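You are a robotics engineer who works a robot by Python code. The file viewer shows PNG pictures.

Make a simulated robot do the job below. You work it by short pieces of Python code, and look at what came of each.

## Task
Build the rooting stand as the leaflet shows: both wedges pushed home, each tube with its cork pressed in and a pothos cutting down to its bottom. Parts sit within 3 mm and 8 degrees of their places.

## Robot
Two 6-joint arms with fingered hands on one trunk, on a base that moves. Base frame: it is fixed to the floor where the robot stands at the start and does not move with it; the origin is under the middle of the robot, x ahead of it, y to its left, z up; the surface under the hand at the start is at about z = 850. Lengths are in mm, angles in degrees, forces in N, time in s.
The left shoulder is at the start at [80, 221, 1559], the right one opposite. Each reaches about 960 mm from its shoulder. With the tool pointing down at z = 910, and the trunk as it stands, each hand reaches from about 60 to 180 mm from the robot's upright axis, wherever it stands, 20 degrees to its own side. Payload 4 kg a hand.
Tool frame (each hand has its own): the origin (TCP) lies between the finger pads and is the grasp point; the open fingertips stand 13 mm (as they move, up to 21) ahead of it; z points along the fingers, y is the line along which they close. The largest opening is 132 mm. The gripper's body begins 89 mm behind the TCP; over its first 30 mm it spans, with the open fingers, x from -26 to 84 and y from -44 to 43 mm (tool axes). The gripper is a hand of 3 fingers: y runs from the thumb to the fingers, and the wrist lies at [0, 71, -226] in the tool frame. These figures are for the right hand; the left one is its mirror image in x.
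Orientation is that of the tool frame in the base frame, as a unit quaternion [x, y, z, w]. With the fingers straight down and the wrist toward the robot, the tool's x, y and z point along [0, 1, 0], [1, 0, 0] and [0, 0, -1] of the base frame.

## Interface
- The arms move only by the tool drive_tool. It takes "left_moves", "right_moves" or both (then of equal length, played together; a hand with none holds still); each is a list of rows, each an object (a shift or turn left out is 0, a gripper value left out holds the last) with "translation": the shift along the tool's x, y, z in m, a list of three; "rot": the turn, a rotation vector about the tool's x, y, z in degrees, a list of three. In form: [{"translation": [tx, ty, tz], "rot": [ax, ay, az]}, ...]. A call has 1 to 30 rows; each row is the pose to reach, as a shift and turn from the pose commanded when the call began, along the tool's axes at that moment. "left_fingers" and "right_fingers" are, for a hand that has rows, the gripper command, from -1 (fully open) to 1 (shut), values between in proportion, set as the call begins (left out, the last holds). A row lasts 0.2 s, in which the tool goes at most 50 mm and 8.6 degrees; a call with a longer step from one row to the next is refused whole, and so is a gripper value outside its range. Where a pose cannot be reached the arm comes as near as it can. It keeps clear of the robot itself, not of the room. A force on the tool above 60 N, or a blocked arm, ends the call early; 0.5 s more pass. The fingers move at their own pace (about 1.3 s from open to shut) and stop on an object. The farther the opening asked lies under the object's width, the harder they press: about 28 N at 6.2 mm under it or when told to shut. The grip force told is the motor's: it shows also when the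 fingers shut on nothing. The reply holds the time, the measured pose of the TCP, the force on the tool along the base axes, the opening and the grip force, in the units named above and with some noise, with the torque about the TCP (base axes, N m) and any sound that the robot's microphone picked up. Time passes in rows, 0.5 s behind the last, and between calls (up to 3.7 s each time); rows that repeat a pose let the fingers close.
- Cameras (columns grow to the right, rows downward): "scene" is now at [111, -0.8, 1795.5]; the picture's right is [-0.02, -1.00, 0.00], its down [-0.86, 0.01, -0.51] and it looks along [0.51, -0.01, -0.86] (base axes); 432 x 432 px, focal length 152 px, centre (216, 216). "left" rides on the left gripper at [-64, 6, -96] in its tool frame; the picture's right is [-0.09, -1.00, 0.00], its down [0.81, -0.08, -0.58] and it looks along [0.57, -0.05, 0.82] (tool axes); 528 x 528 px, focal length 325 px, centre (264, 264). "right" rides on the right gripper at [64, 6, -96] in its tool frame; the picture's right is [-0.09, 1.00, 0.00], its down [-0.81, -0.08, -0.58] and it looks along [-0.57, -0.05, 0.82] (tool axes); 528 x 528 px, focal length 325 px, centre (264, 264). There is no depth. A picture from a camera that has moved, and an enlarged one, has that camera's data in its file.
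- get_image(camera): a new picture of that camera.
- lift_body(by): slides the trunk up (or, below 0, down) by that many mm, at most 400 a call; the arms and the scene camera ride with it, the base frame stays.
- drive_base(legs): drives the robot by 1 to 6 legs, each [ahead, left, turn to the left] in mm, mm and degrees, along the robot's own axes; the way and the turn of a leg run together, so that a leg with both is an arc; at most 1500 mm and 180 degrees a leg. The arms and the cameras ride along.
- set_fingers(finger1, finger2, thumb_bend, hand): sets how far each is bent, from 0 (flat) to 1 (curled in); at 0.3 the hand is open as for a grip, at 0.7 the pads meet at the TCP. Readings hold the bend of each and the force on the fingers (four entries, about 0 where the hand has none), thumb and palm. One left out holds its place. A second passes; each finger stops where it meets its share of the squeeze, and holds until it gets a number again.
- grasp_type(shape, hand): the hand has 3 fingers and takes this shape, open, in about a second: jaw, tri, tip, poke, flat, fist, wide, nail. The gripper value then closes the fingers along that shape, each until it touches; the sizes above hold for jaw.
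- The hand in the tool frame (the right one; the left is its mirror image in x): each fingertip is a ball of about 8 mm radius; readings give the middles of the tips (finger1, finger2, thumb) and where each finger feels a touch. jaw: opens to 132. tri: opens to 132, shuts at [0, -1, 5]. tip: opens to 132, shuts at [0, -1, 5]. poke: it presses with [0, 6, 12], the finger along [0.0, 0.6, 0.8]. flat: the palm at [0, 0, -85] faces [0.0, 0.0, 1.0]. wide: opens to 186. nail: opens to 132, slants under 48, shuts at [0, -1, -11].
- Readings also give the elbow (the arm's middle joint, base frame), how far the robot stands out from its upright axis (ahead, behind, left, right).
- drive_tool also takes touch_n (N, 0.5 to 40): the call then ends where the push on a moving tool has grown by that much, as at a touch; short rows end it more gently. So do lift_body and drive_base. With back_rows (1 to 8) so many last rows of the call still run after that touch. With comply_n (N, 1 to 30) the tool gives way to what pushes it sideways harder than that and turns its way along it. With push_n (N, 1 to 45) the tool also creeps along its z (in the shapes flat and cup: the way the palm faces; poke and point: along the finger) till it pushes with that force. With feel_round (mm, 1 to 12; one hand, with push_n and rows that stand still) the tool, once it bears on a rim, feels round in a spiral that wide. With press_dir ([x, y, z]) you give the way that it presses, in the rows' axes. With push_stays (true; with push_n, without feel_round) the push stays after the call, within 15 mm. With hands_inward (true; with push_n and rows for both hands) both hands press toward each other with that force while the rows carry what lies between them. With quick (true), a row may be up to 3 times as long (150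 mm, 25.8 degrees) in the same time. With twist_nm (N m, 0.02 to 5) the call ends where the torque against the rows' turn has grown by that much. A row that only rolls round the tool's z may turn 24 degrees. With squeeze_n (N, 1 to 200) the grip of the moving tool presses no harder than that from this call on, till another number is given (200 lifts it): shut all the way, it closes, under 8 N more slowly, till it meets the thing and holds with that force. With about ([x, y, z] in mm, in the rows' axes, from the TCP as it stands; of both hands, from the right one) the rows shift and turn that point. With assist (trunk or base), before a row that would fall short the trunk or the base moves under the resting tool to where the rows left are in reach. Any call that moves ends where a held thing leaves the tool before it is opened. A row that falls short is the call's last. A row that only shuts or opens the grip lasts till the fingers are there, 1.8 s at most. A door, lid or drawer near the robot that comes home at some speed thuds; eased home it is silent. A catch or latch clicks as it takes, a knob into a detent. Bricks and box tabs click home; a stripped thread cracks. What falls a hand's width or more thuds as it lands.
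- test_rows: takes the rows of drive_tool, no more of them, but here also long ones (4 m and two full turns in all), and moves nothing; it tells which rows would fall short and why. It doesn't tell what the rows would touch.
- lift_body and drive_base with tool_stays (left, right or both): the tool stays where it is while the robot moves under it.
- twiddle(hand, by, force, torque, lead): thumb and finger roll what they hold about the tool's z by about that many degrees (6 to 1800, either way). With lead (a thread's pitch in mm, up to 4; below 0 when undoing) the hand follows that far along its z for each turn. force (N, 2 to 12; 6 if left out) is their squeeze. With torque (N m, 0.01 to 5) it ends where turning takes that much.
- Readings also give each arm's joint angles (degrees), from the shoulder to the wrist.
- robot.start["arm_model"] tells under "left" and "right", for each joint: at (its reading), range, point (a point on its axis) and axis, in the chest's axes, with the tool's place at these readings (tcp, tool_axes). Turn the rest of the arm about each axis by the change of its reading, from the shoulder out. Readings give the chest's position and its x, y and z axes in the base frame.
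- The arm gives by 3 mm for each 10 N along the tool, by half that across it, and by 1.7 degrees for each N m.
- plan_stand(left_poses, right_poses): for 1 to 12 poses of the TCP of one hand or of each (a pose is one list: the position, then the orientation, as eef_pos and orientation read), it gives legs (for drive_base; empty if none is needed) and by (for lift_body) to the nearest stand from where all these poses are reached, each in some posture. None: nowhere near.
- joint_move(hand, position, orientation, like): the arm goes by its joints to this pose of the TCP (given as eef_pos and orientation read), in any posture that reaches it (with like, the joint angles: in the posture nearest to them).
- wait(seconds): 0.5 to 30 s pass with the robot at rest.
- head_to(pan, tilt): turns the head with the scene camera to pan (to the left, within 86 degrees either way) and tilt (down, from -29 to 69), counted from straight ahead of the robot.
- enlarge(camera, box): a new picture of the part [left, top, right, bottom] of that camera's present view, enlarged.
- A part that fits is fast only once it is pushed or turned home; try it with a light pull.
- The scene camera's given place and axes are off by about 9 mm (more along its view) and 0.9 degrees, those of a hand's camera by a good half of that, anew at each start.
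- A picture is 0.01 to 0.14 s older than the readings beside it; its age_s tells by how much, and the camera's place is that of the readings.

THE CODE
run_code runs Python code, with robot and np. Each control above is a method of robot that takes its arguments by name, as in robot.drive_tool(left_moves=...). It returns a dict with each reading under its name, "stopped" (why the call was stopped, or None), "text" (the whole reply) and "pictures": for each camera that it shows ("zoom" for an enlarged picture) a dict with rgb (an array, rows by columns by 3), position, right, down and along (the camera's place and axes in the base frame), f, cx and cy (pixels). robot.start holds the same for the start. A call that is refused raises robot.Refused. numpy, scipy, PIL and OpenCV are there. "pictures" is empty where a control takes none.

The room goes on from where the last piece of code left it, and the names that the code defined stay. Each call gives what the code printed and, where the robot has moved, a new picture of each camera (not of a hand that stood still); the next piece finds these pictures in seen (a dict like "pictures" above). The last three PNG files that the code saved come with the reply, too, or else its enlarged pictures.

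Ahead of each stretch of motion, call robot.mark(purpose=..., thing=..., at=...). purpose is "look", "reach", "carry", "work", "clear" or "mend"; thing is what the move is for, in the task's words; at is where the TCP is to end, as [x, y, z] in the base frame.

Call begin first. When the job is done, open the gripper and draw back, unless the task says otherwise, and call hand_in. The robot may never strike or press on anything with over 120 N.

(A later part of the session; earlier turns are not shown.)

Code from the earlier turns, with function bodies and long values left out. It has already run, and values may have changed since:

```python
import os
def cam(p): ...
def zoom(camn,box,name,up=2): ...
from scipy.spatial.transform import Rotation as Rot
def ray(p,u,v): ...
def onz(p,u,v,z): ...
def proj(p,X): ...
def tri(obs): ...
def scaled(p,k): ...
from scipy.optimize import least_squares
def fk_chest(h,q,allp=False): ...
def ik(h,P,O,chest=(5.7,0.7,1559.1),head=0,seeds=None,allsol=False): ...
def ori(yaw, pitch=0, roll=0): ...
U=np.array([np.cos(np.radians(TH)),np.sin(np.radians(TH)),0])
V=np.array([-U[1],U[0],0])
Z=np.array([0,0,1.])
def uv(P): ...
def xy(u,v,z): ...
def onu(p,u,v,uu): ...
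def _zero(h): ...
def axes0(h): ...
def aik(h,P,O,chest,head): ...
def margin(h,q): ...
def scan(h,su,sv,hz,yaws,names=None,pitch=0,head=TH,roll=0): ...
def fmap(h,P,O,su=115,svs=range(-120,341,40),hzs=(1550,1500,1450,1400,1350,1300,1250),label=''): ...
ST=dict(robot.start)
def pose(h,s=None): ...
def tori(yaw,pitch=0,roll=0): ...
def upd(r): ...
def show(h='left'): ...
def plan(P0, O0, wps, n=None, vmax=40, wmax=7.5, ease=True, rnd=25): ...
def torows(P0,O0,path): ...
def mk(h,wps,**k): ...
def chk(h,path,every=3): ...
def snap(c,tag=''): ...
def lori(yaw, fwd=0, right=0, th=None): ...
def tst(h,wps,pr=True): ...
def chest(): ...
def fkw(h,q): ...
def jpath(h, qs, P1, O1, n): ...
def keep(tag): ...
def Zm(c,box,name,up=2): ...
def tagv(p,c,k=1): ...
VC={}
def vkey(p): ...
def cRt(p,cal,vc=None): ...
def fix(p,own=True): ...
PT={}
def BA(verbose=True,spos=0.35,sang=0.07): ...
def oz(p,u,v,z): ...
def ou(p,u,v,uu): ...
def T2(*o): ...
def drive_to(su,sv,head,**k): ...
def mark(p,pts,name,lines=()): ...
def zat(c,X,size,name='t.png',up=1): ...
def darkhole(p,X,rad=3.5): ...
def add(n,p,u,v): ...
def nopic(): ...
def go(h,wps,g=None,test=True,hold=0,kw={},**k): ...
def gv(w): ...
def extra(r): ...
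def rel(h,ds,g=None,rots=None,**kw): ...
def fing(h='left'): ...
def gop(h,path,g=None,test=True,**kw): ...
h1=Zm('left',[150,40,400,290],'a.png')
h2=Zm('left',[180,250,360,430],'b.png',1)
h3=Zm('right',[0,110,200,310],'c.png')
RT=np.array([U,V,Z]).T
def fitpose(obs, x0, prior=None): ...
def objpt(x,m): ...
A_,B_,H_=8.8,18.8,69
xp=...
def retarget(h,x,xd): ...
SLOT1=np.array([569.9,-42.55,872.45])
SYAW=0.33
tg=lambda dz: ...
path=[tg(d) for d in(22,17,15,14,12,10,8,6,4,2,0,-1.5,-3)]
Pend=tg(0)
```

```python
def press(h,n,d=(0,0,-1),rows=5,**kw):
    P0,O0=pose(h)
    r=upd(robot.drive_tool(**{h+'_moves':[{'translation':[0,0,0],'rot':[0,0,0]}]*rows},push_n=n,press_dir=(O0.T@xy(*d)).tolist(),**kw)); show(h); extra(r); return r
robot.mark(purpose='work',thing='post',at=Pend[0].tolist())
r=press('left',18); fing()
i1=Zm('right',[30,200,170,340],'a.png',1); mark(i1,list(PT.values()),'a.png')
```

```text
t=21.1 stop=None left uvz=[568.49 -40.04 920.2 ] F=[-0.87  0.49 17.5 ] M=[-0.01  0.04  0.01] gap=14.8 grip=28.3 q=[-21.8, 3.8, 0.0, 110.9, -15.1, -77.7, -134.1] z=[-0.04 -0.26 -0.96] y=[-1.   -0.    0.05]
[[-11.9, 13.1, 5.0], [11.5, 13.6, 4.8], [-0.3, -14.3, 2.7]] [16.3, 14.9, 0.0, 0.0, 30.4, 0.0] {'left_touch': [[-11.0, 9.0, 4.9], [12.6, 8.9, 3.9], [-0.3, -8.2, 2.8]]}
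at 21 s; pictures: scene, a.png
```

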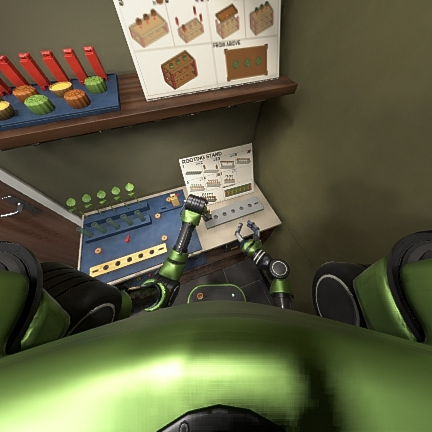

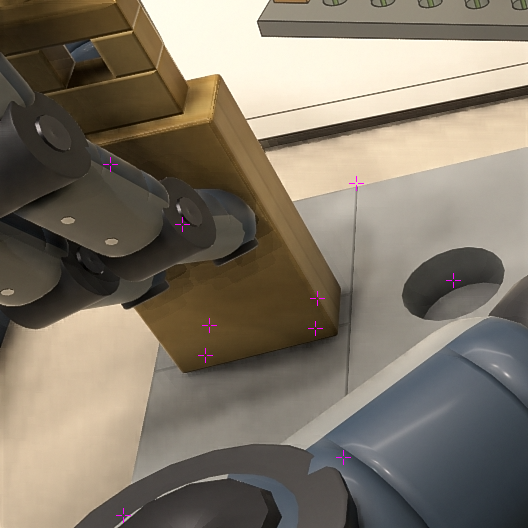

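```python
r=rel('left',[(0,0,0.7),(0,0,1.4),(0,0,2),(0,0,2),(0,0,2)]); nopic()
print(r['text'][-900:])
```

```text
t=22.2 stop=None left uvz=[568.49 -40.04 920.4 ] F=[-0.64  1.83 13.3 ] M=[0.02 0.01 0.01] gap=14.8 grip=27.9 q=[-21.8, 3.8, 0.0, 111.0, -15.1, -77.9, -134.1] z=[-0.04 -0.26 -0.96] y=[-1.   -0.    0.05]
left_elbow: [293.2, 200.3, 1029.8]
right_eef_pos: [378.3, -226.6, 1008.9]
right_orientation: [0.752, -0.147, 0.63, 0.125]
right_wrist_force: [-0.3, -1.5, -0.4]
right_mean force: [-0.1, 0.14, -0.34]
right_moment: [-0.01, 0.01, -0.03]
right_finger_gap: 20.3
right_gripper_force: 0.0
right_shape: jaw
right_bend: [0.64, 0.64, 0.63]
right_finger forces: [0.1, 0.0, 0.0, 0.0, 0.0, 0.1]
right_fingertips: [[12.4, 18.5, 5.2], [-11.5, 18.6, 5.0], [0.4, -19.0, 3.8]]
right_joint angles: [5.6, -42.4, 0.0, 130.1, 81.9, -51.2, 9.5]
right_elbow: [-139.8, -23.1, 1101.3]
left joints allow a turn about the tool's z of: [30.0, -60.0]
trunk travel left (down, up): [-654.0, 186.0]
robot x, y, heading: [81.4, 85.2, -27.4]
stands out: [577.0, 290.0, 314.0, 299.0]
chest position: [79.3, 87.4, 1402.5]
chest axes: [[0.8886, -0.4587, 0.0003], [0.4587, 0.8886, 0.0002], [-0.0004, 0.0, 1.0]]
head pan, tilt: [-0.9, 59.1]
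at 22 s; pictures: scene, n.png
```

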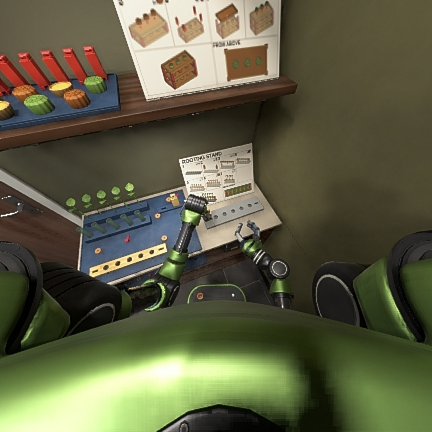

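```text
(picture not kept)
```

```python
r=rel('left',[(0,0,3),(0,0,5.5),(0,0,7),(0,0,7.8),(0,0,7.8),(0,0,7.8)]); print(ST.get('left_mean force'))
i1=Zm('right',[60,260,140,340],'a.png',1)
```

```text
t=23.5 stop=None left uvz=[570.15 -40.43 921.4 ] F=[-1.12  0.05  1.9 ] M=[-0.02  0.02 -0.03] gap=14.8 grip=27.7 q=[-21.7, 4.1, 0.0, 111.0, -14.9, -78.5, -134.5] z=[-0.05 -0.26 -0.97] y=[-1.   -0.    0.05]
[-0.56, -0.46, 1.91]
at 24 s; pictures: scene, a.png
```

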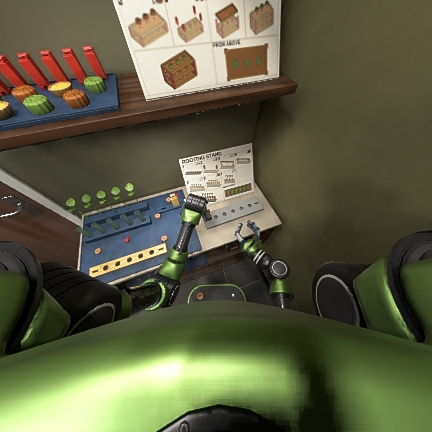

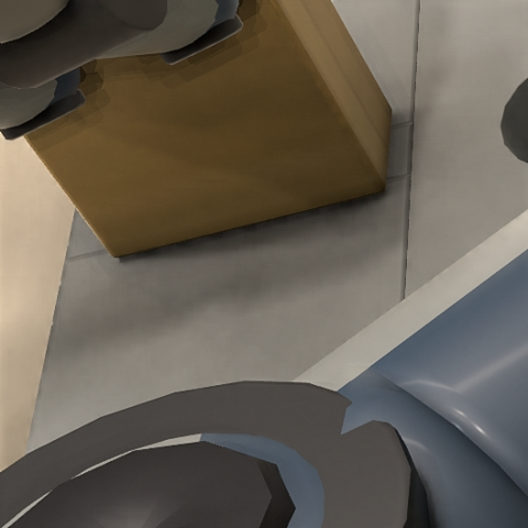

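```python
r=rel('left',[(0,0,1.5),(0,0,3),(0,0,3),(0,0,3)]); print(ST.get('left_mean force'))
i2=Zm('right',[60,260,140,340],'a.png',1)
```

```text
t=24.4 stop=None left uvz=[569.88 -39.86 923.3 ] F=[ 0.32 -0.16 -0.2 ] M=[ 0.   -0.03 -0.01] gap=14.7 grip=27.8 q=[-21.8, 4.1, 0.0, 111.4, -15.0, -79.0, -134.5] z=[-0.05 -0.26 -0.97] y=[-1.   -0.    0.05]
[0.57, -0.24, -0.5]
at 24 s; pictures: scene, a.png
```

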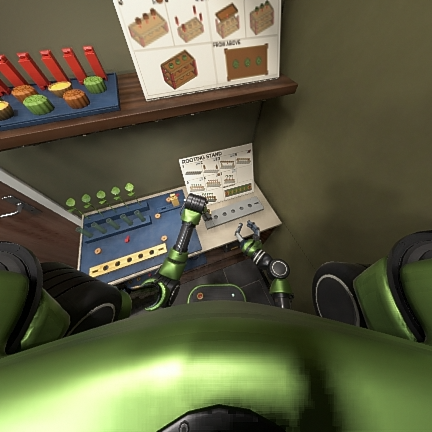

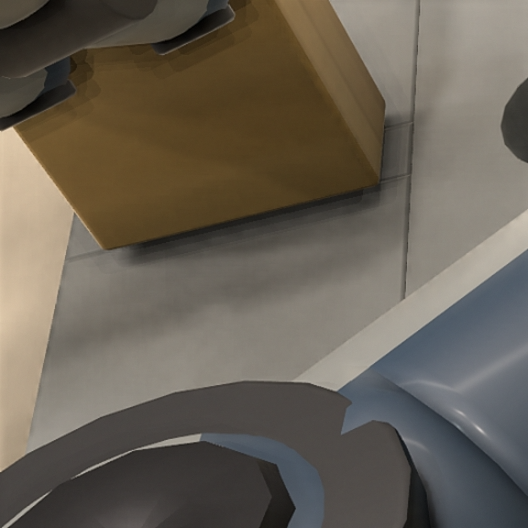

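```python
print(ou(i1,117,257,561.1),ou(i1,385,189,561.2),ou(i2,107,249,561.1),ou(i2,380,182,561.2))
print('seam on base',oz(i1,66,259,872.45),oz(i1,411,174,872.45),oz(i1,413,122,872.45))
print(ou(i1,392,110,578.8))
nopic()
```

```text
[561.1  -25.73 874.72] [561.2  -62.44 874.85] [561.1  -25.26 876.71] [561.2  -62.28 876.45]
seam on base [565.73 -17.13 872.45] [565.57 -64.99 872.45] [576.52 -64.87 872.45]
[578.8  -62.22 873.73]
at 24 s; pictures: n.png
```

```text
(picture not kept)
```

```python
r=rel('left',[(0,0,6),(0,0,12),(0,0,13),(0,0,10),(0,0,6),(0,0,2),(0,0,-1),(0,0,-2)])
r=press('left',32,rows=7); print(ST.get('left_mean force')); fing()
F=ST['left_wrist_force'][2]; d=F/1.6+2
r=rel('left',[(0,0,d*k) for k in(0.3,0.6,0.85,1,1,1)]); print(ST.get('left_mean force'))
i2=Zm('right',[60,260,140,340],'a.png',1)
```

```text
t=26.4 stop=None left uvz=[569.82 -40.97 919.9 ] F=[-0.03  1.    0.3 ] M=[-0.02  0.02 -0.04] gap=14.7 grip=28.0 q=[-21.8, 4.1, 0.0, 111.2, -15.0, -78.7, -134.4] z=[-0.05 -0.26 -0.97] y=[-1.   -0.    0.05]
t=28.4 stop=None left uvz=[572.32 -40.04 904.8 ] F=[ 0.87  0.32 21.9 ] M=[0.01 0.07 0.04] gap=16.6 grip=28.1 q=[-21.7, 3.3, 0.0, 109.0, -15.1, -75.1, -133.5] z=[-0.04 -0.27 -0.96] y=[-1.   -0.    0.04]
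[0.32, 0.84, 15.36]
[[-12.3, 14.9, 4.3], [12.8, 15.0, 5.7], [0.7, -13.3, 1.8]] [16.1, 16.2, 0.0, 0.0, 33.6, 0.0] {'left_touch': [[-11.0, 9.4, 3.1], [11.6, 10.3, 3.8], [0.3, -7.7, 2.2]]}
t=29.7 stop=None left uvz=[569.25 -41.25 909.  ] F=[ 0.82 -0.9  -0.2 ] M=[-0.03  0.01 -0.02] gap=15.9 grip=28.4 q=[-21.8, 3.6, 0.0, 109.6, -15.2, -76.7, -133.9] z=[-0.05 -0.26 -0.96] y=[-1.   -0.    0.05]
[0.16, 0.04, -0.63]
at 30 s; pictures: scene, left, a.png
```

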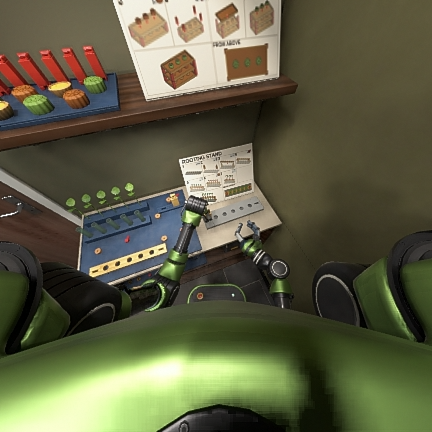

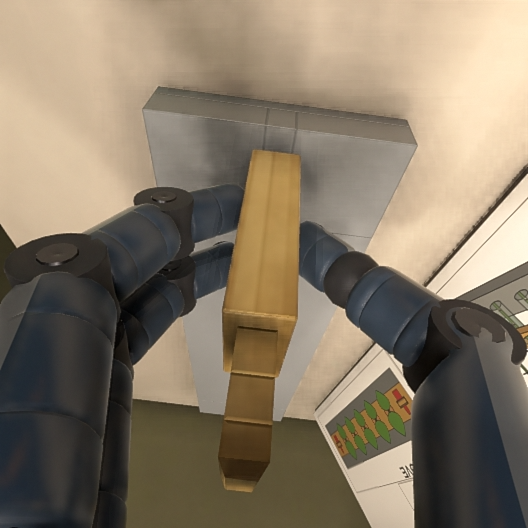

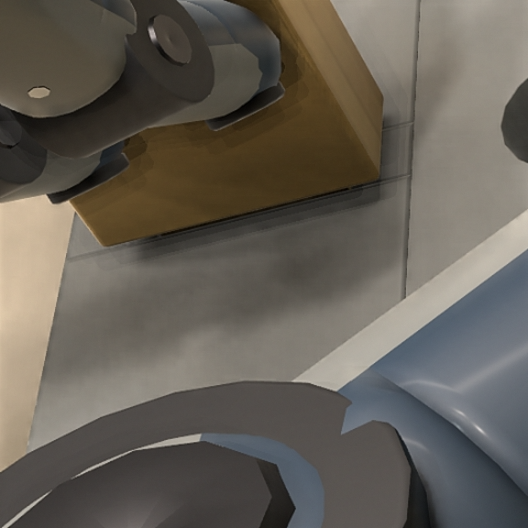

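```python
robot.mark(purpose='carry',thing='post',at=(pose('left')[0]-3.5*Z).tolist())
r=rel('left',[(0.5,0,-2),(0.5,0,-3.8)])
def tw(axis,deg): return Rot.from_rotvec(np.radians(deg)*xy(*axis)).as_matrix()
Op2=tw((0,1,0),3.3)@tori(180-0.6,0,18)
c,_=chest(); hd=ST['robot x, y, heading'][2]
for P in((571.5,-361,921),(571.5,-361,950),(741,107,922)): print(aik('left',xy(*P),Op2,c,hd))
P0,O0=pose('left'); p0=uv(P0)
robot.mark(purpose='clear',thing='post',at=(P0+90*Z).tolist())
path=[(P0,O0)]*2+plan(P0,O0,[(xy(p0[0],p0[1]+10,1005),O0)],vmax=35)
r=gop('left',path,g=gv(50))
robot.mark(purpose='reach',thing='post',at=xy(740.8,107,922).tolist())
r=go('left',[(xy(640,80,1010),Op2),(xy(740.8,112,1005),Op2),(xy(740.8,107,922),Op2)],rnd=18)
```

```text
t=30.6 stop=None left uvz=[569.98 -39.84 905.6 ] F=[-0.3  -0.04  0.  ] M=[-0.01  0.03 -0.01] gap=15.9 grip=28.4 q=[-21.7, 3.3, 0.0, 109.3, -15.1, -76.2, -133.8] z=[-0.05 -0.26 -0.96] y=[-1.   -0.    0.05]
([array([ -42.23,   47.06,    0.  ,   42.74,  -28.77,  -60.15, -103.49]), array([-42.23,  47.06,   0.  ,  42.74, 151.23,  60.15,  76.51])], np.float64(695.5351194810221))
([array([ -42.23,   46.55,    0.  ,   48.53,  -27.47,  -64.81, -106.3 ]), array([-42.23,  46.55,   0.  ,  48.53, 152.53,  64.81,  73.7 ])], np.float64(685.0353103532159))
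([array([   7.81,   16.97,    0.  ,   93.21,    6.8 ,  -70.38, -161.37]), array([   7.81,   16.97,    0.  ,   93.21, -173.2 ,   70.38,   18.63])], np.float64(548.3017290958555))
t=33.7 stop=None left uvz=[ 572.97  -29.67 1005.7 ] F=[-0.28 -0.94 -0.3 ] M=[0.   0.04 0.04] gap=49.7 grip=0.1 q=[-20.4, 9.2, 0.0, 120.3, -13.9, -92.2, -139.1] z=[-0.05 -0.26 -0.96] y=[-1.   -0.    0.05]
t=36.2 stop=None left uvz=[737.89 107.43 919.3 ] F=[-1.1  -0.04  0.  ] M=[-0.03 -0.02  0.03] gap=49.9 grip=0.0 q=[7.7, 15.9, 0.0, 95.0, 6.6, -71.3, -161.2] z=[-0.06 -0.31 -0.95] y=[-1.    0.01  0.06]
at 36 s; pictures: scene, left
```

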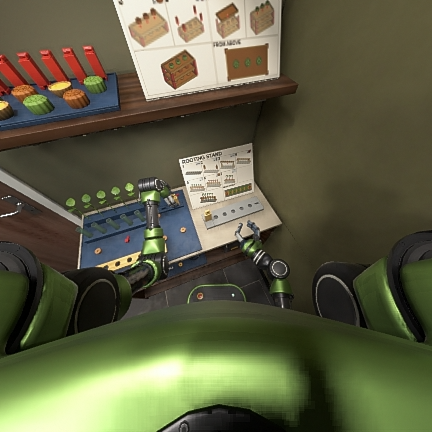

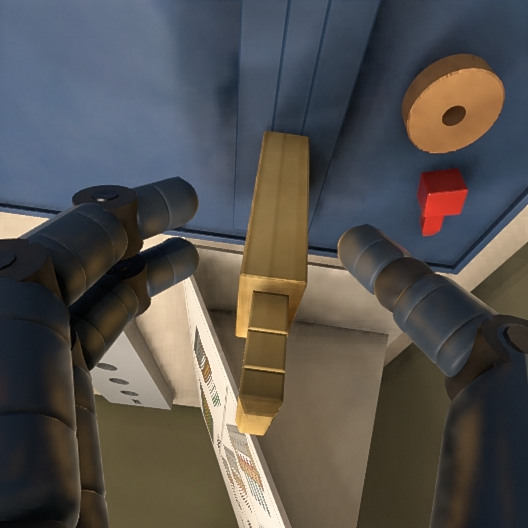

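```python
for i in range(2):
    r=upd(robot.wait(seconds=0.5)); show('left'); print(ST['chest position'])
j1=Zm('left',[200,110,376,286],'a.png'); mark(j1,list(PT.values()),'a.png')
j2=Zm('left',[395,150,495,250],'b.png',1); mark(j2,list(PT.values()),'b.png')
```

```text
t=36.7 stop=None left uvz=[737.8  107.32 919.3 ] F=[-0.36  0.46 -0.2 ] M=[0.01 0.03 0.  ] gap=49.9 grip=0.0 q=[7.6, 15.8, 0.0, 95.0, 6.6, -71.3, -161.2] z=[-0.06 -0.3  -0.95] y=[-1.    0.01  0.06]
[81.7, 86.4, 1402.6]
t=37.2 stop=None left uvz=[737.7  107.31 919.4 ] F=[-0.34 -0.45 -0.6 ] M=[ 0.03  0.01 -0.02] gap=49.9 grip=0.0 q=[7.6, 15.8, 0.0, 95.0, 6.6, -71.3, -161.2] z=[-0.06 -0.3  -0.95] y=[-1.    0.01  0.06]
[81.7, 86.4, 1402.6]
at 37 s; pictures: scene, a.png, b.png
```

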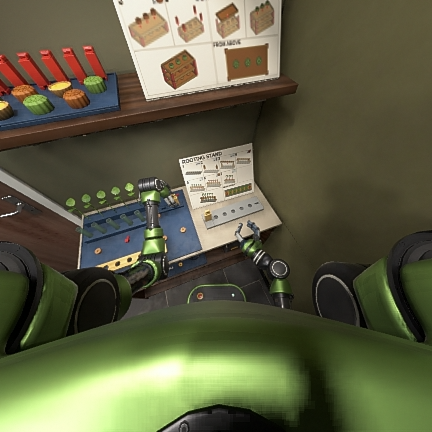

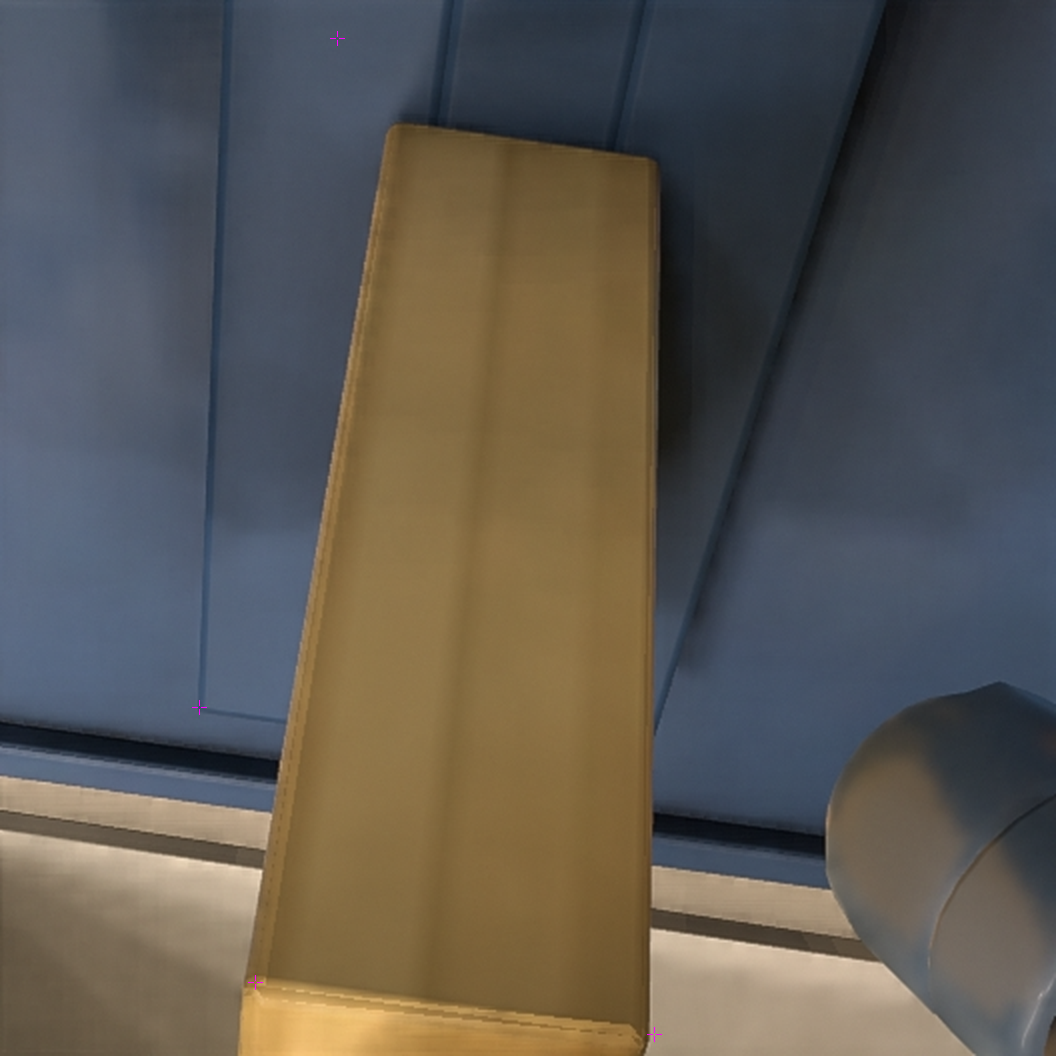

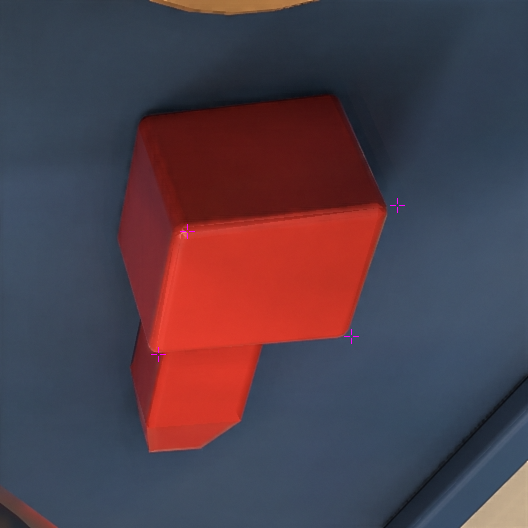

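```python
for n,u,v in[('w1NL',183,229),('w1FL',388,207),('w1FR',350,336),('w1NR',151,353)]: add(n,j2,u,v)
for n,u,v in[('p2sNL',243,984),('p2sFL',651,1034),('phNR',198,711)]: add(n,j1,u,v)
p=zat('left',PT['corkB'],110); m,pr,stt=darkhole(p,PT['corkB']); print(m,pr); add('corkB',p,*m); os.remove('t.png')
r=rel('left',[(2.6,0,1)]*7,g=1.0); fing()
P0,O0=pose('left'); p0=uv(P0)
Os=tw((0,0,1),0.95)@O0
off=np.array([740.6,105.5,873.2])-p0
SLOT2=np.array([571.6,-363.2,872.45])
tgt=SLOT2-off+[0,0,26]; print(off,tgt)
robot.mark(purpose='carry',thing='post',at=xy(*(SLOT2-off)).tolist())
up=[(P0+Z*d,O0) for d in(2,8,18,34)]
path=up+plan(up[-1][0],O0,[(xy(690,100,1010),O0),(xy(590,40,1050),Os),(xy(572,-110,1052),Os),(xy(572,-340,985),Os),(xy(*tgt),Os)],vmax=40)
chk('left',path); print(len(path)); nopic()
```

```text
[256.43 265.81] [264.6  265.07]
t=39.1 stop=None left uvz=[739.85 108.6  919.1 ] F=[-0.75  0.31  0.4 ] M=[ 0.02 -0.04  0.02] gap=14.3 grip=27.9 q=[7.7, 16.2, 0.0, 94.6, 6.7, -71.2, -161.3] z=[-0.06 -0.3  -0.95] y=[-1.    0.01  0.06]
[[-11.4, 15.5, 4.5], [11.5, 15.4, 5.0], [-0.1, -13.4, 2.9]] [8.2, 9.4, 0.1, 0.0, 17.4, 0.1] {'left_touch': [[-11.2, 9.9, 5.2], [12.0, 9.7, 4.7], [-0.8, -8.1, 4.5]]}
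[  0.75  -3.1  -45.9 ] [ 570.85 -360.1   944.35]
0 [740. 109. 921.] wrist [ 683.  178. 1140.] D546 [   8.   17.   94.    6.  -71. -161.]
3 [740. 109. 953.] wrist [ 683.  178. 1172.] D532 [   8.   18.   97.    6.  -76. -161.]
6 [ 682.   94. 1012.] wrist [ 625.  164. 1230.] D460 [   4.   15.  113.    4.  -88. -156.]
9 [ 594.   35. 1048.] wrist [ 536.  103. 1267.] D391 [  -9.   10.  127.   -5.  -97. -146.]
12 [ 576.  -77. 1052.] wrist [ 518.   -9. 1270.] D438 [ -24.   17.  117.  -15.  -96. -136.]
15 [ 572. -190. 1029.] wrist [ 514. -122. 1247.] D523 [ -33.   26.   99.  -20.  -89. -126.]
18 [ 572. -302.  996.] wrist [ 514. -233. 1215.] D622 [ -40.   37.   73.  -24.  -78. -115.]
21 [ 571. -360.  944.] wrist [ 513. -292. 1163.] D687 [ -43.   47.   48.  -28.  -65. -105.]
22
at 39 s; pictures: scene, left, n.png
```

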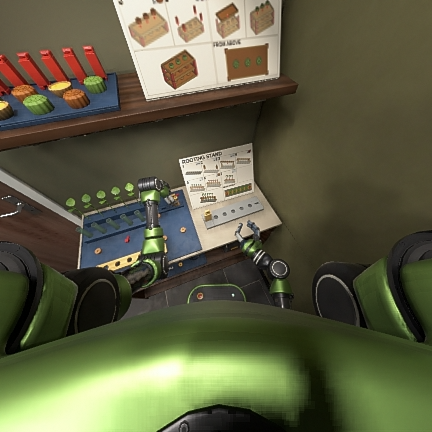

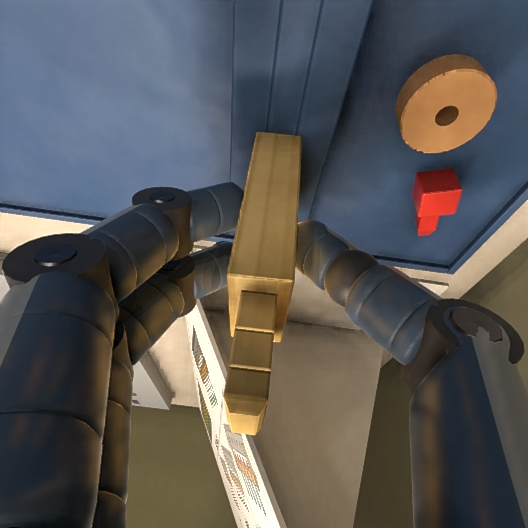

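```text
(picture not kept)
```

```python
r=gop('left',path); fing()
k1=Zm('left',[150,70,400,320],'a.png'); mark(k1,list(PT.values()),'a.png')
k2=Zm('left',[180,250,380,450],'b.png',1)
k3=Zm('right',[350,90,480,260],'c.png'); mark(k3,list(PT.values()),'c.png')
```

```text
t=44.2 stop=None left uvz=[ 568.69 -362.57  947.9 ] F=[-0.85 -1.22 -0.9 ] M=[ 0.   -0.01  0.  ] gap=14.8 grip=27.6 q=[-43.1, 45.6, 0.0, 50.9, -27.6, -66.9, -105.7] z=[-0.06 -0.31 -0.95] y=[-1.   -0.    0.06]
[[-11.4, 15.0, 4.3], [11.5, 15.4, 5.0], [-0.4, -12.5, 3.1]] [13.5, 13.4, 0.0, 0.0, 27.0, 0.1] {'left_touch': [[-11.7, 10.5, 4.4], [10.8, 10.7, 5.1], [-0.5, -7.7, 2.9]]}
at 44 s; pictures: scene, left, a.png, b.png, c.png
```

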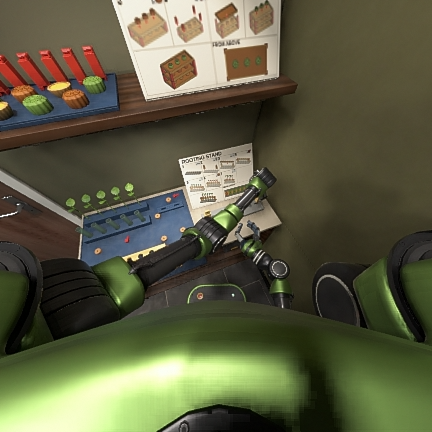

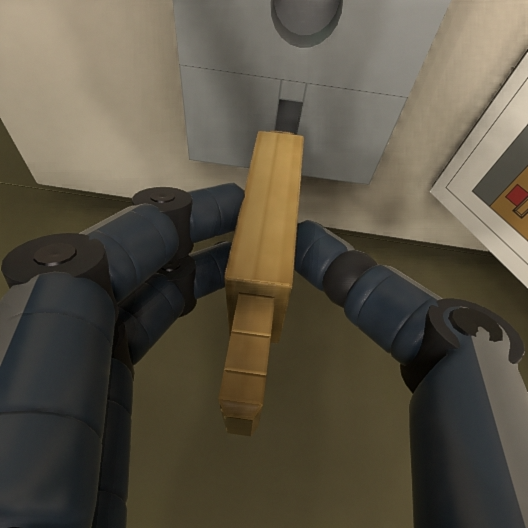

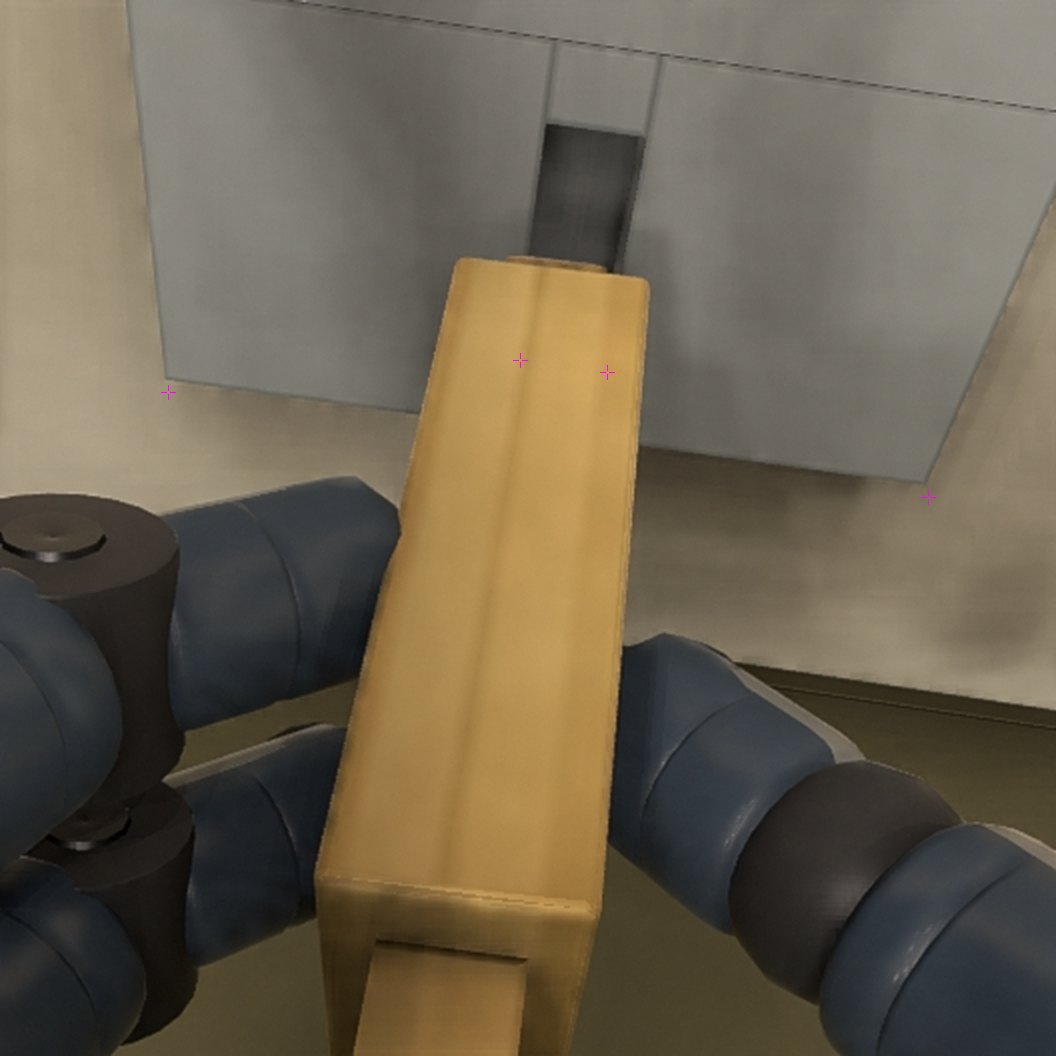

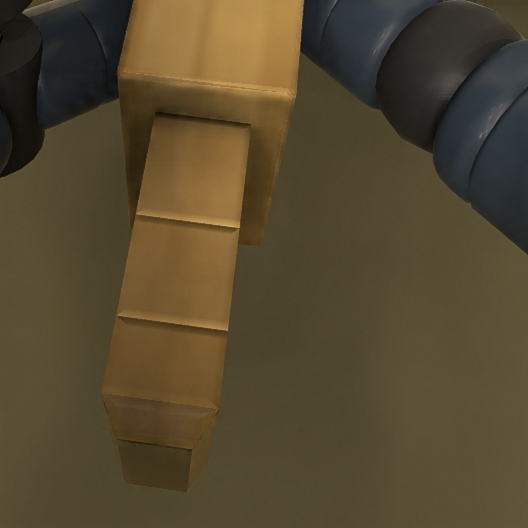

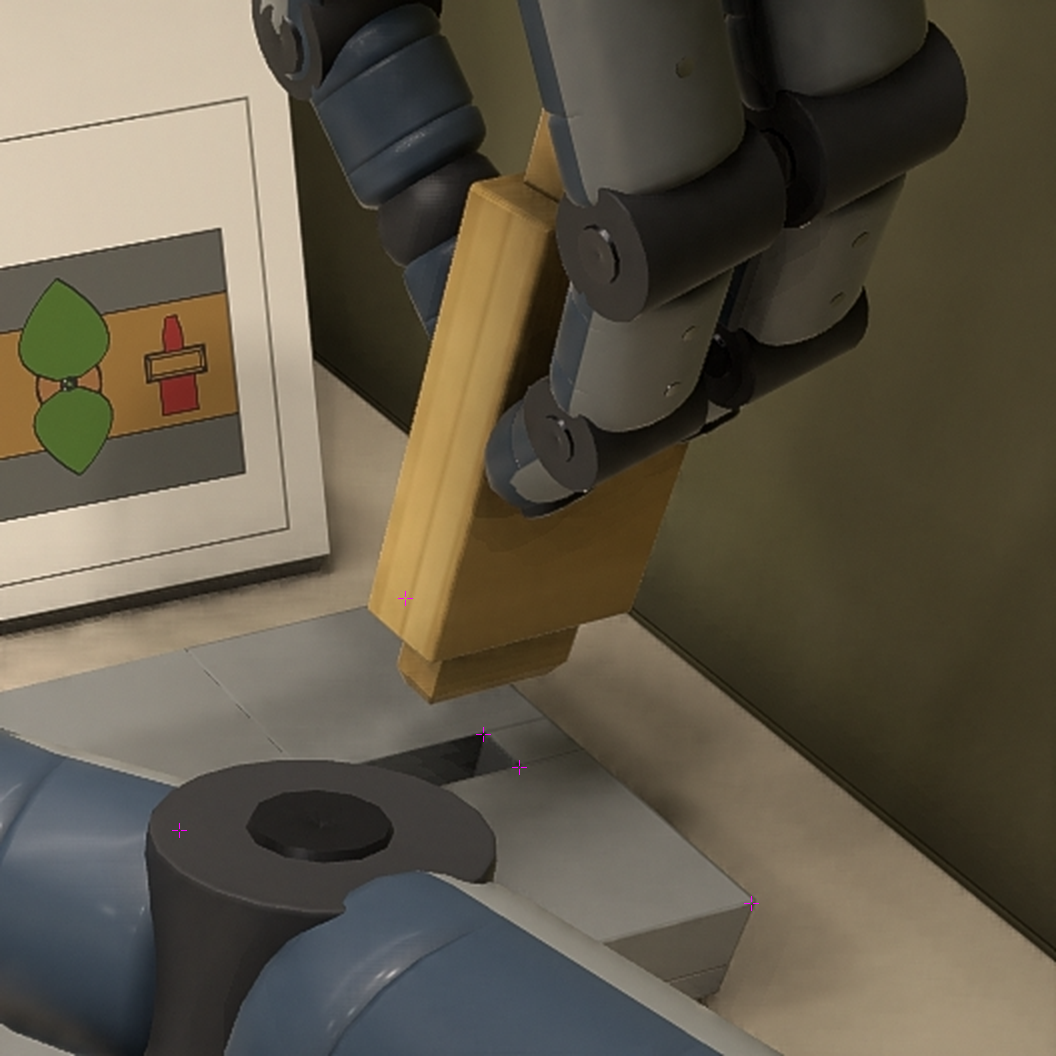

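```python
def locate(obs,spos=1.2,sang=0.15):
    # obs: (table point, view, u, v), all from one camera pose
    p0=obs[0][1]; k=vkey(p0); pv=np.array([spos]*3+[sang]*3)
    def f(x):
        VC[k]=x; return np.r_[np.concatenate([(proj(fix(p),xy(*m))-(u,v))/1.5 for m,p,u,v in obs]),x/pv]
    r=least_squares(f,np.zeros(6),loss='soft_l1',f_scale=2); VC[k]=r.x; print('view',r.x,'res',(1.5*r.fun[:-6]).round(0))
XB=np.array([570.75,-202.7,872.45,0,0,0.3])
bp=lambda a,b,z=0:objpt(XB,(a,b,z))
for n,m in dict(bNL=(-49.9,186.1),bFL=(49.9,186.1),bNR=(-49.9,-186.1),bFR=(49.9,-186.1),h1=(0,112.1),h5=(0,-112.1),s1NL=(-5.4,173.7),s1FR=(5.4,146.9),s2FR=(5.4,-173.7),seamN=(-49.9,138.3)).items(): print(n,(uv(PT[n])-bp(*m)).round(1),end='; ')
locate([(bp(-49.9,-186.1),k1,165,378),(bp(49.9,-186.1),k1,926,483),(bp(-5.4,-146.9),k1,546,123),(bp(5.4,-146.9),k1,644,137),(bp(-5.4,-138.3),k1,556,38),(bp(5.4,-138.3),k1,661,53)])
locate([(bp(-49.9,-186.1),k3,753,903),(bp(5.4,-173.7),k3,483,735),(bp(-5.4,-173.7),k3,518,765),(bp(49.9,-138.3),k3,187,648)])
xp=fitpose([((-A_,B_,0),k1,457,256),((A_,B_,0),k1,651,279),((-A_,B_,H_),k1,315,876),((A_,B_,H_),k1,602,905),((A_,-B_,H_),k2,262,246),
 ((-A_,B_,0),k3,433,663),((-A_,-B_,0),k3,630,611),((A_,B_,0),k3,368,607),((A_,B_,H_),k3,470,184)],[570,-363,899,0,0,0])
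print(bp(0,-160.3)); nopic()
```

```text
bNL [-0. -0. -0.]; bFL [-0.  -0.1 -0.1]; bNR [-0.2  0.1  0. ]; bFR [ 0.1  0.3 -0. ]; h1 [-0.2  0.2 -0.1]; h5 [-0.1  0.3 -0. ]; s1NL [-0.1 -0.2 -0. ]; s1FR [-0.  -0.1  0. ]; s2FR [ 0.  -0.2 -0. ]; seamN [-0.  0.  0.]; view [ 0.57  1.59  0.86 -0.06 -0.03  0.05] res [-0. -0. -0. -0. -1. -0.  1. -0.  0.  0. -0.  0.]
view [-0.18  0.05 -0.15 -0.06 -0.01 -0.09] res [-1. -1.  1. -1.  2.  2. -2.  1.]
fit [ 569.55 -365.66  904.64    0.38   -1.19    2.81] res [ 0.  2. -2.  0.  1. -2. -1.  5.  1.  2. -4.  1.  0.  0. -2.  2. -2.  4.]
[ 571.59 -363.    872.45]
at 44 s; pictures: n.png
```

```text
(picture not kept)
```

```python
def boxlines(x,lo,hi):
    c=[[ (lo,hi)[i][0],(lo,hi)[j][1],(lo,hi)[k][2]] for i in(0,1) for j in(0,1) for k in(0,1)]
    P=[xy(*objpt(x,m)) for m in c]
    return [[P[a],P[b]] for a,b in((0,1),(2,3),(4,5),(6,7),(0,2),(1,3),(4,6),(5,7),(0,4),(1,5),(2,6),(3,7))]
def postlines(x): return boxlines(x,(-A_,-B_,0),(A_,B_,H_))+boxlines(x,(-5,-13,H_),(5,13,H_+30))+boxlines(x,(-5,-13,-8),(5,13,0))
k4=Zm('left',[130,110,470,450],'a.png'); mark(k4,[],'a.png',postlines(xp))
```

```text
at 44 s; pictures: a.png
```

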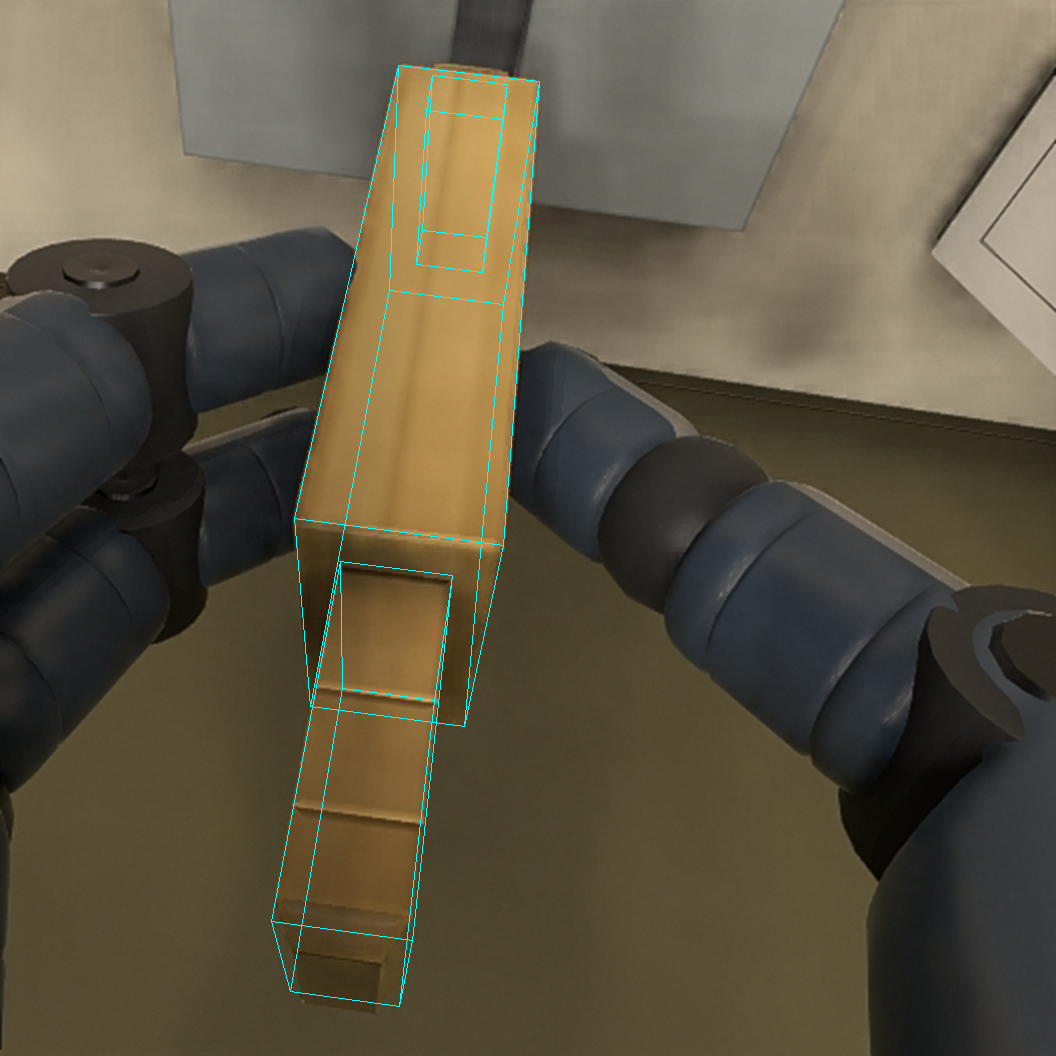

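```python
SLOT2=bp(0,-160.3)
TG={d:retarget('left',xp,np.r_[SLOT2+[0,0,d],0,0,0.3]) for d in(24,17,15,14,12,10,8,6,4,2,0,-1.5,-3)}
robot.mark(purpose='carry',thing='post',at=TG[0][0].tolist())
r=gop('left',[TG[24],TG[17],TG[15]])
def err(h,T):
    P,O=pose(h); return uv(P-T[0]),uv(np.degrees(Rot.from_matrix(O@T[1].T).as_rotvec()))
print('err',err('left',TG[15]))
r=gop('left',[TG[d] for d in(14,12,10,8,6,4,2,0,-1.5,-3)],touch_n=7); print('err',err('left',TG[0])); fing()
k3=Zm('right',[350,130,460,240],'a.png',1)
```

```text
t=45.8 stop=None left uvz=[ 573.2  -358.55  931.7 ] F=[ 0.06  0.31 -0.4 ] M=[ 0.01  0.02 -0.02] gap=14.7 grip=28.4 q=[-42.0, 45.3, 0.0, 48.6, -25.6, -63.3, -107.6] z=[-0.08 -0.31 -0.95] y=[-1.    0.03  0.07]
err (array([1.44, 1.05, 1.  ]), array([ 0.14, -0.47,  0.34]))
t=48.5 stop=stopped in row 10 (left hand): the force on the tool changed by as much as was asked; the commanded pose now lies on the row's line, as far along as the tool got left uvz=[ 572.94 -360.4   917.1 ] F=[-2.46  1.79  1.4 ] M=[0.03 0.07 0.03] gap=14.7 grip=27.1 q=[-41.6, 46.3, 0.0, 44.5, -25.0, -60.3, -107.1] z=[-0.1  -0.31 -0.94] y=[-0.99  0.05  0.09]
  > stopped in row 10 (left hand): the force on the tool changed by as much as was asked; the commanded pose now lies on the row's line, as far along as the tool got
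err (array([ 1.18, -0.8 ,  1.4 ]), array([-0.1 ,  0.39, -0.36]))
[[-11.4, 15.0, 4.3], [11.5, 15.4, 5.0], [-0.8, -14.6, 3.0]] [14.5, 13.3, 0.0, 0.0, 25.7, 0.0] {'left_touch': [[-11.7, 10.3, 4.2], [11.1, 9.5, 4.6], [0.1, -8.3, 3.3]]}
at 49 s; pictures: scene, left, a.png
```

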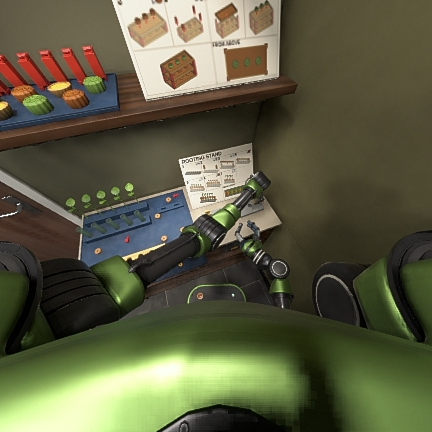

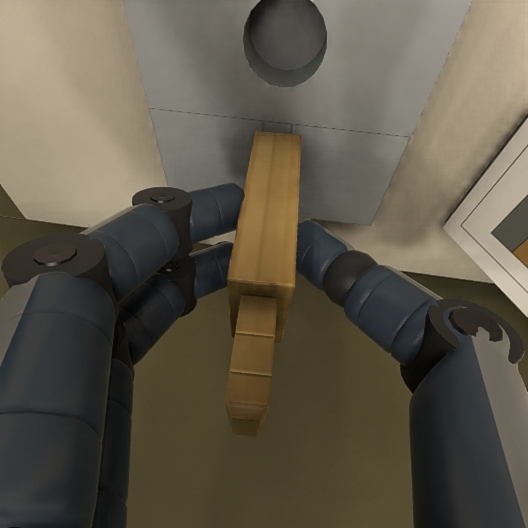

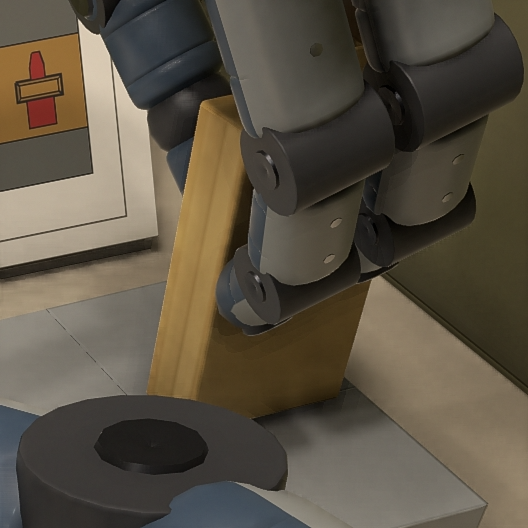

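```python
P0,O0=pose('left'); p0=uv(P0)
robot.mark(purpose='clear',thing='post',at=(P0+95*Z).tolist())
r=rel('left',[(0,0,-1.5),(0,0,-1.5)],g=gv(46))
print(ST['left_fingertips'])
P0,O0=pose('left'); p0=uv(P0)
Opl=tw((0,1,0),1.5)@tori(180-0.6,0,0)
robot.mark(purpose='reach',thing='top plate',at=xy(492.3,407,878).tolist())
path=plan(P0,O0,[(xy(p0[0]+2,p0[1]+8,1015),O0),(xy(565,-60,1020),tw((0,1,0),3)@tori(180,0,8)),(xy(550,60,1010),Opl),(xy(492,212,945),Opl)],rnd=20)
chk('left',path)
r=gop('left',path)
r=drive_to(68,292,-20); show('left')
```

```text
t=49.5 stop=None left uvz=[ 571.93 -361.14  913.7 ] F=[-0.31  0.06 -1.  ] M=[-0.02 -0.    0.  ] gap=39.7 grip=0.1 q=[-41.7, 46.3, 0.0, 44.0, -25.3, -59.9, -106.8] z=[-0.1  -0.31 -0.94] y=[-1.    0.04  0.09]
[[-11.6, 28.3, 4.6], [12.0, 28.2, 5.8], [-0.3, -27.7, 4.3]]
0 [ 572. -360.  928.] wrist [ 524. -286. 1147.] D692 [ -41.   47.   45.  -25.  -61. -107.]
3 [ 573. -328. 1015.] wrist [ 524. -257. 1236.] D639 [ -40.   43.   67.  -22.  -78. -117.]
6 [ 570. -208. 1017.] wrist [ 516. -155. 1241.] D551 [ -35.   29.   93.  -22.  -90. -127.]
9 [ 566.  -89. 1019.] wrist [ 508.  -54. 1246.] D469 [ -29.   18.  111.  -22.  -97. -137.]
12 [ 554.   29. 1013.] wrist [ 491.   38. 1240.] D400 [ -21.    7.  125.  -23. -100. -149.]
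15 [521. 136. 977.] wrist [ 456.  137. 1205.] D342 [ -10.   -8.  136.  -18.  -92. -157.]
18 [492. 212. 945.] wrist [ 427.  213. 1172.] D320 [   3.  -21.  140.  -10.  -81. -166.]
t=54.6 stop=None left uvz=[493.15 215.01 948.1 ] F=[ 0.09  0.11 -0.3 ] M=[-0.    0.03 -0.01] gap=46.2 grip=0.1 q=[3.6, -20.6, 0.0, 140.4, -9.4, -82.4, -166.4] z=[-0.03 -0.   -1.  ] y=[-1.    0.01  0.03]
base [ 65.78 291.78   0.  ] -19.8 None
t=56.7 stop=None left uvz=[490.06 410.88 947.1 ] F=[ 0.48  0.16 -0.2 ] M=[ 0.01  0.03 -0.02] gap=46.2 grip=0.0 q=[3.5, -20.7, 0.0, 140.4, -9.5, -82.3, -166.3] z=[-0.03 -0.   -1.  ] y=[-1.    0.01  0.03]
at 57 s; pictures: scene, right, left
```

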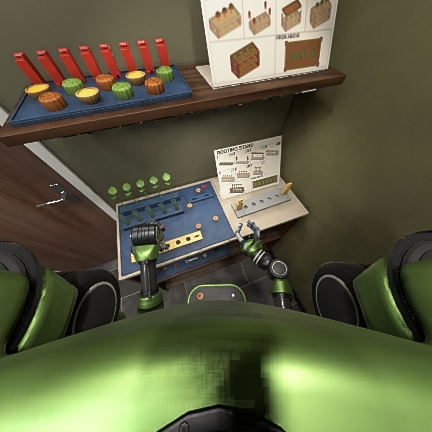

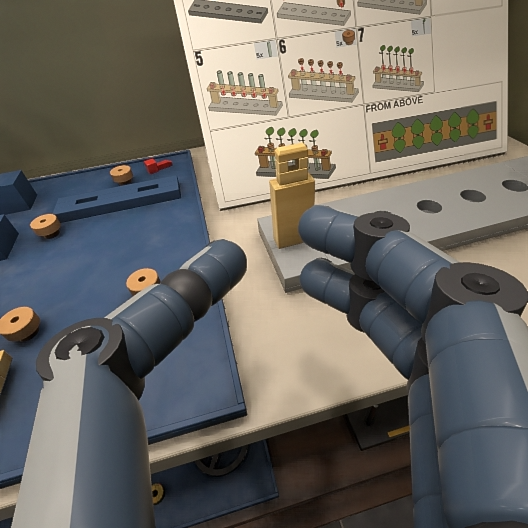

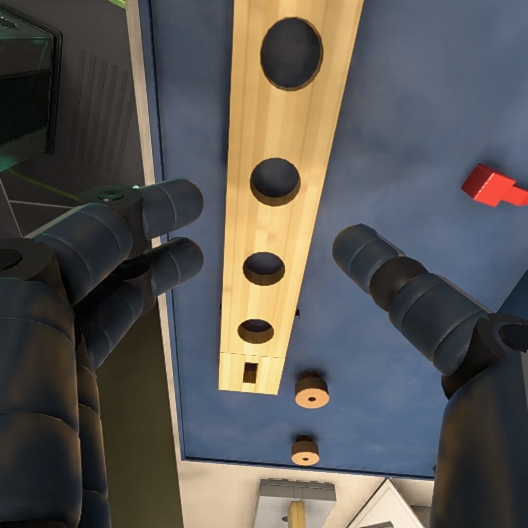

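```python
m1=Zm('left',[170,0,390,220],'a.png',1); 
m2=Zm('left',[190,240,350,420],'b.png'); mark(m2,list(PT.values()),'b.png')
m3=Zm('scene',[262,172,302,212],'c.png',2)
```

```text
at 57 s; pictures: a.png, b.png, c.png
```

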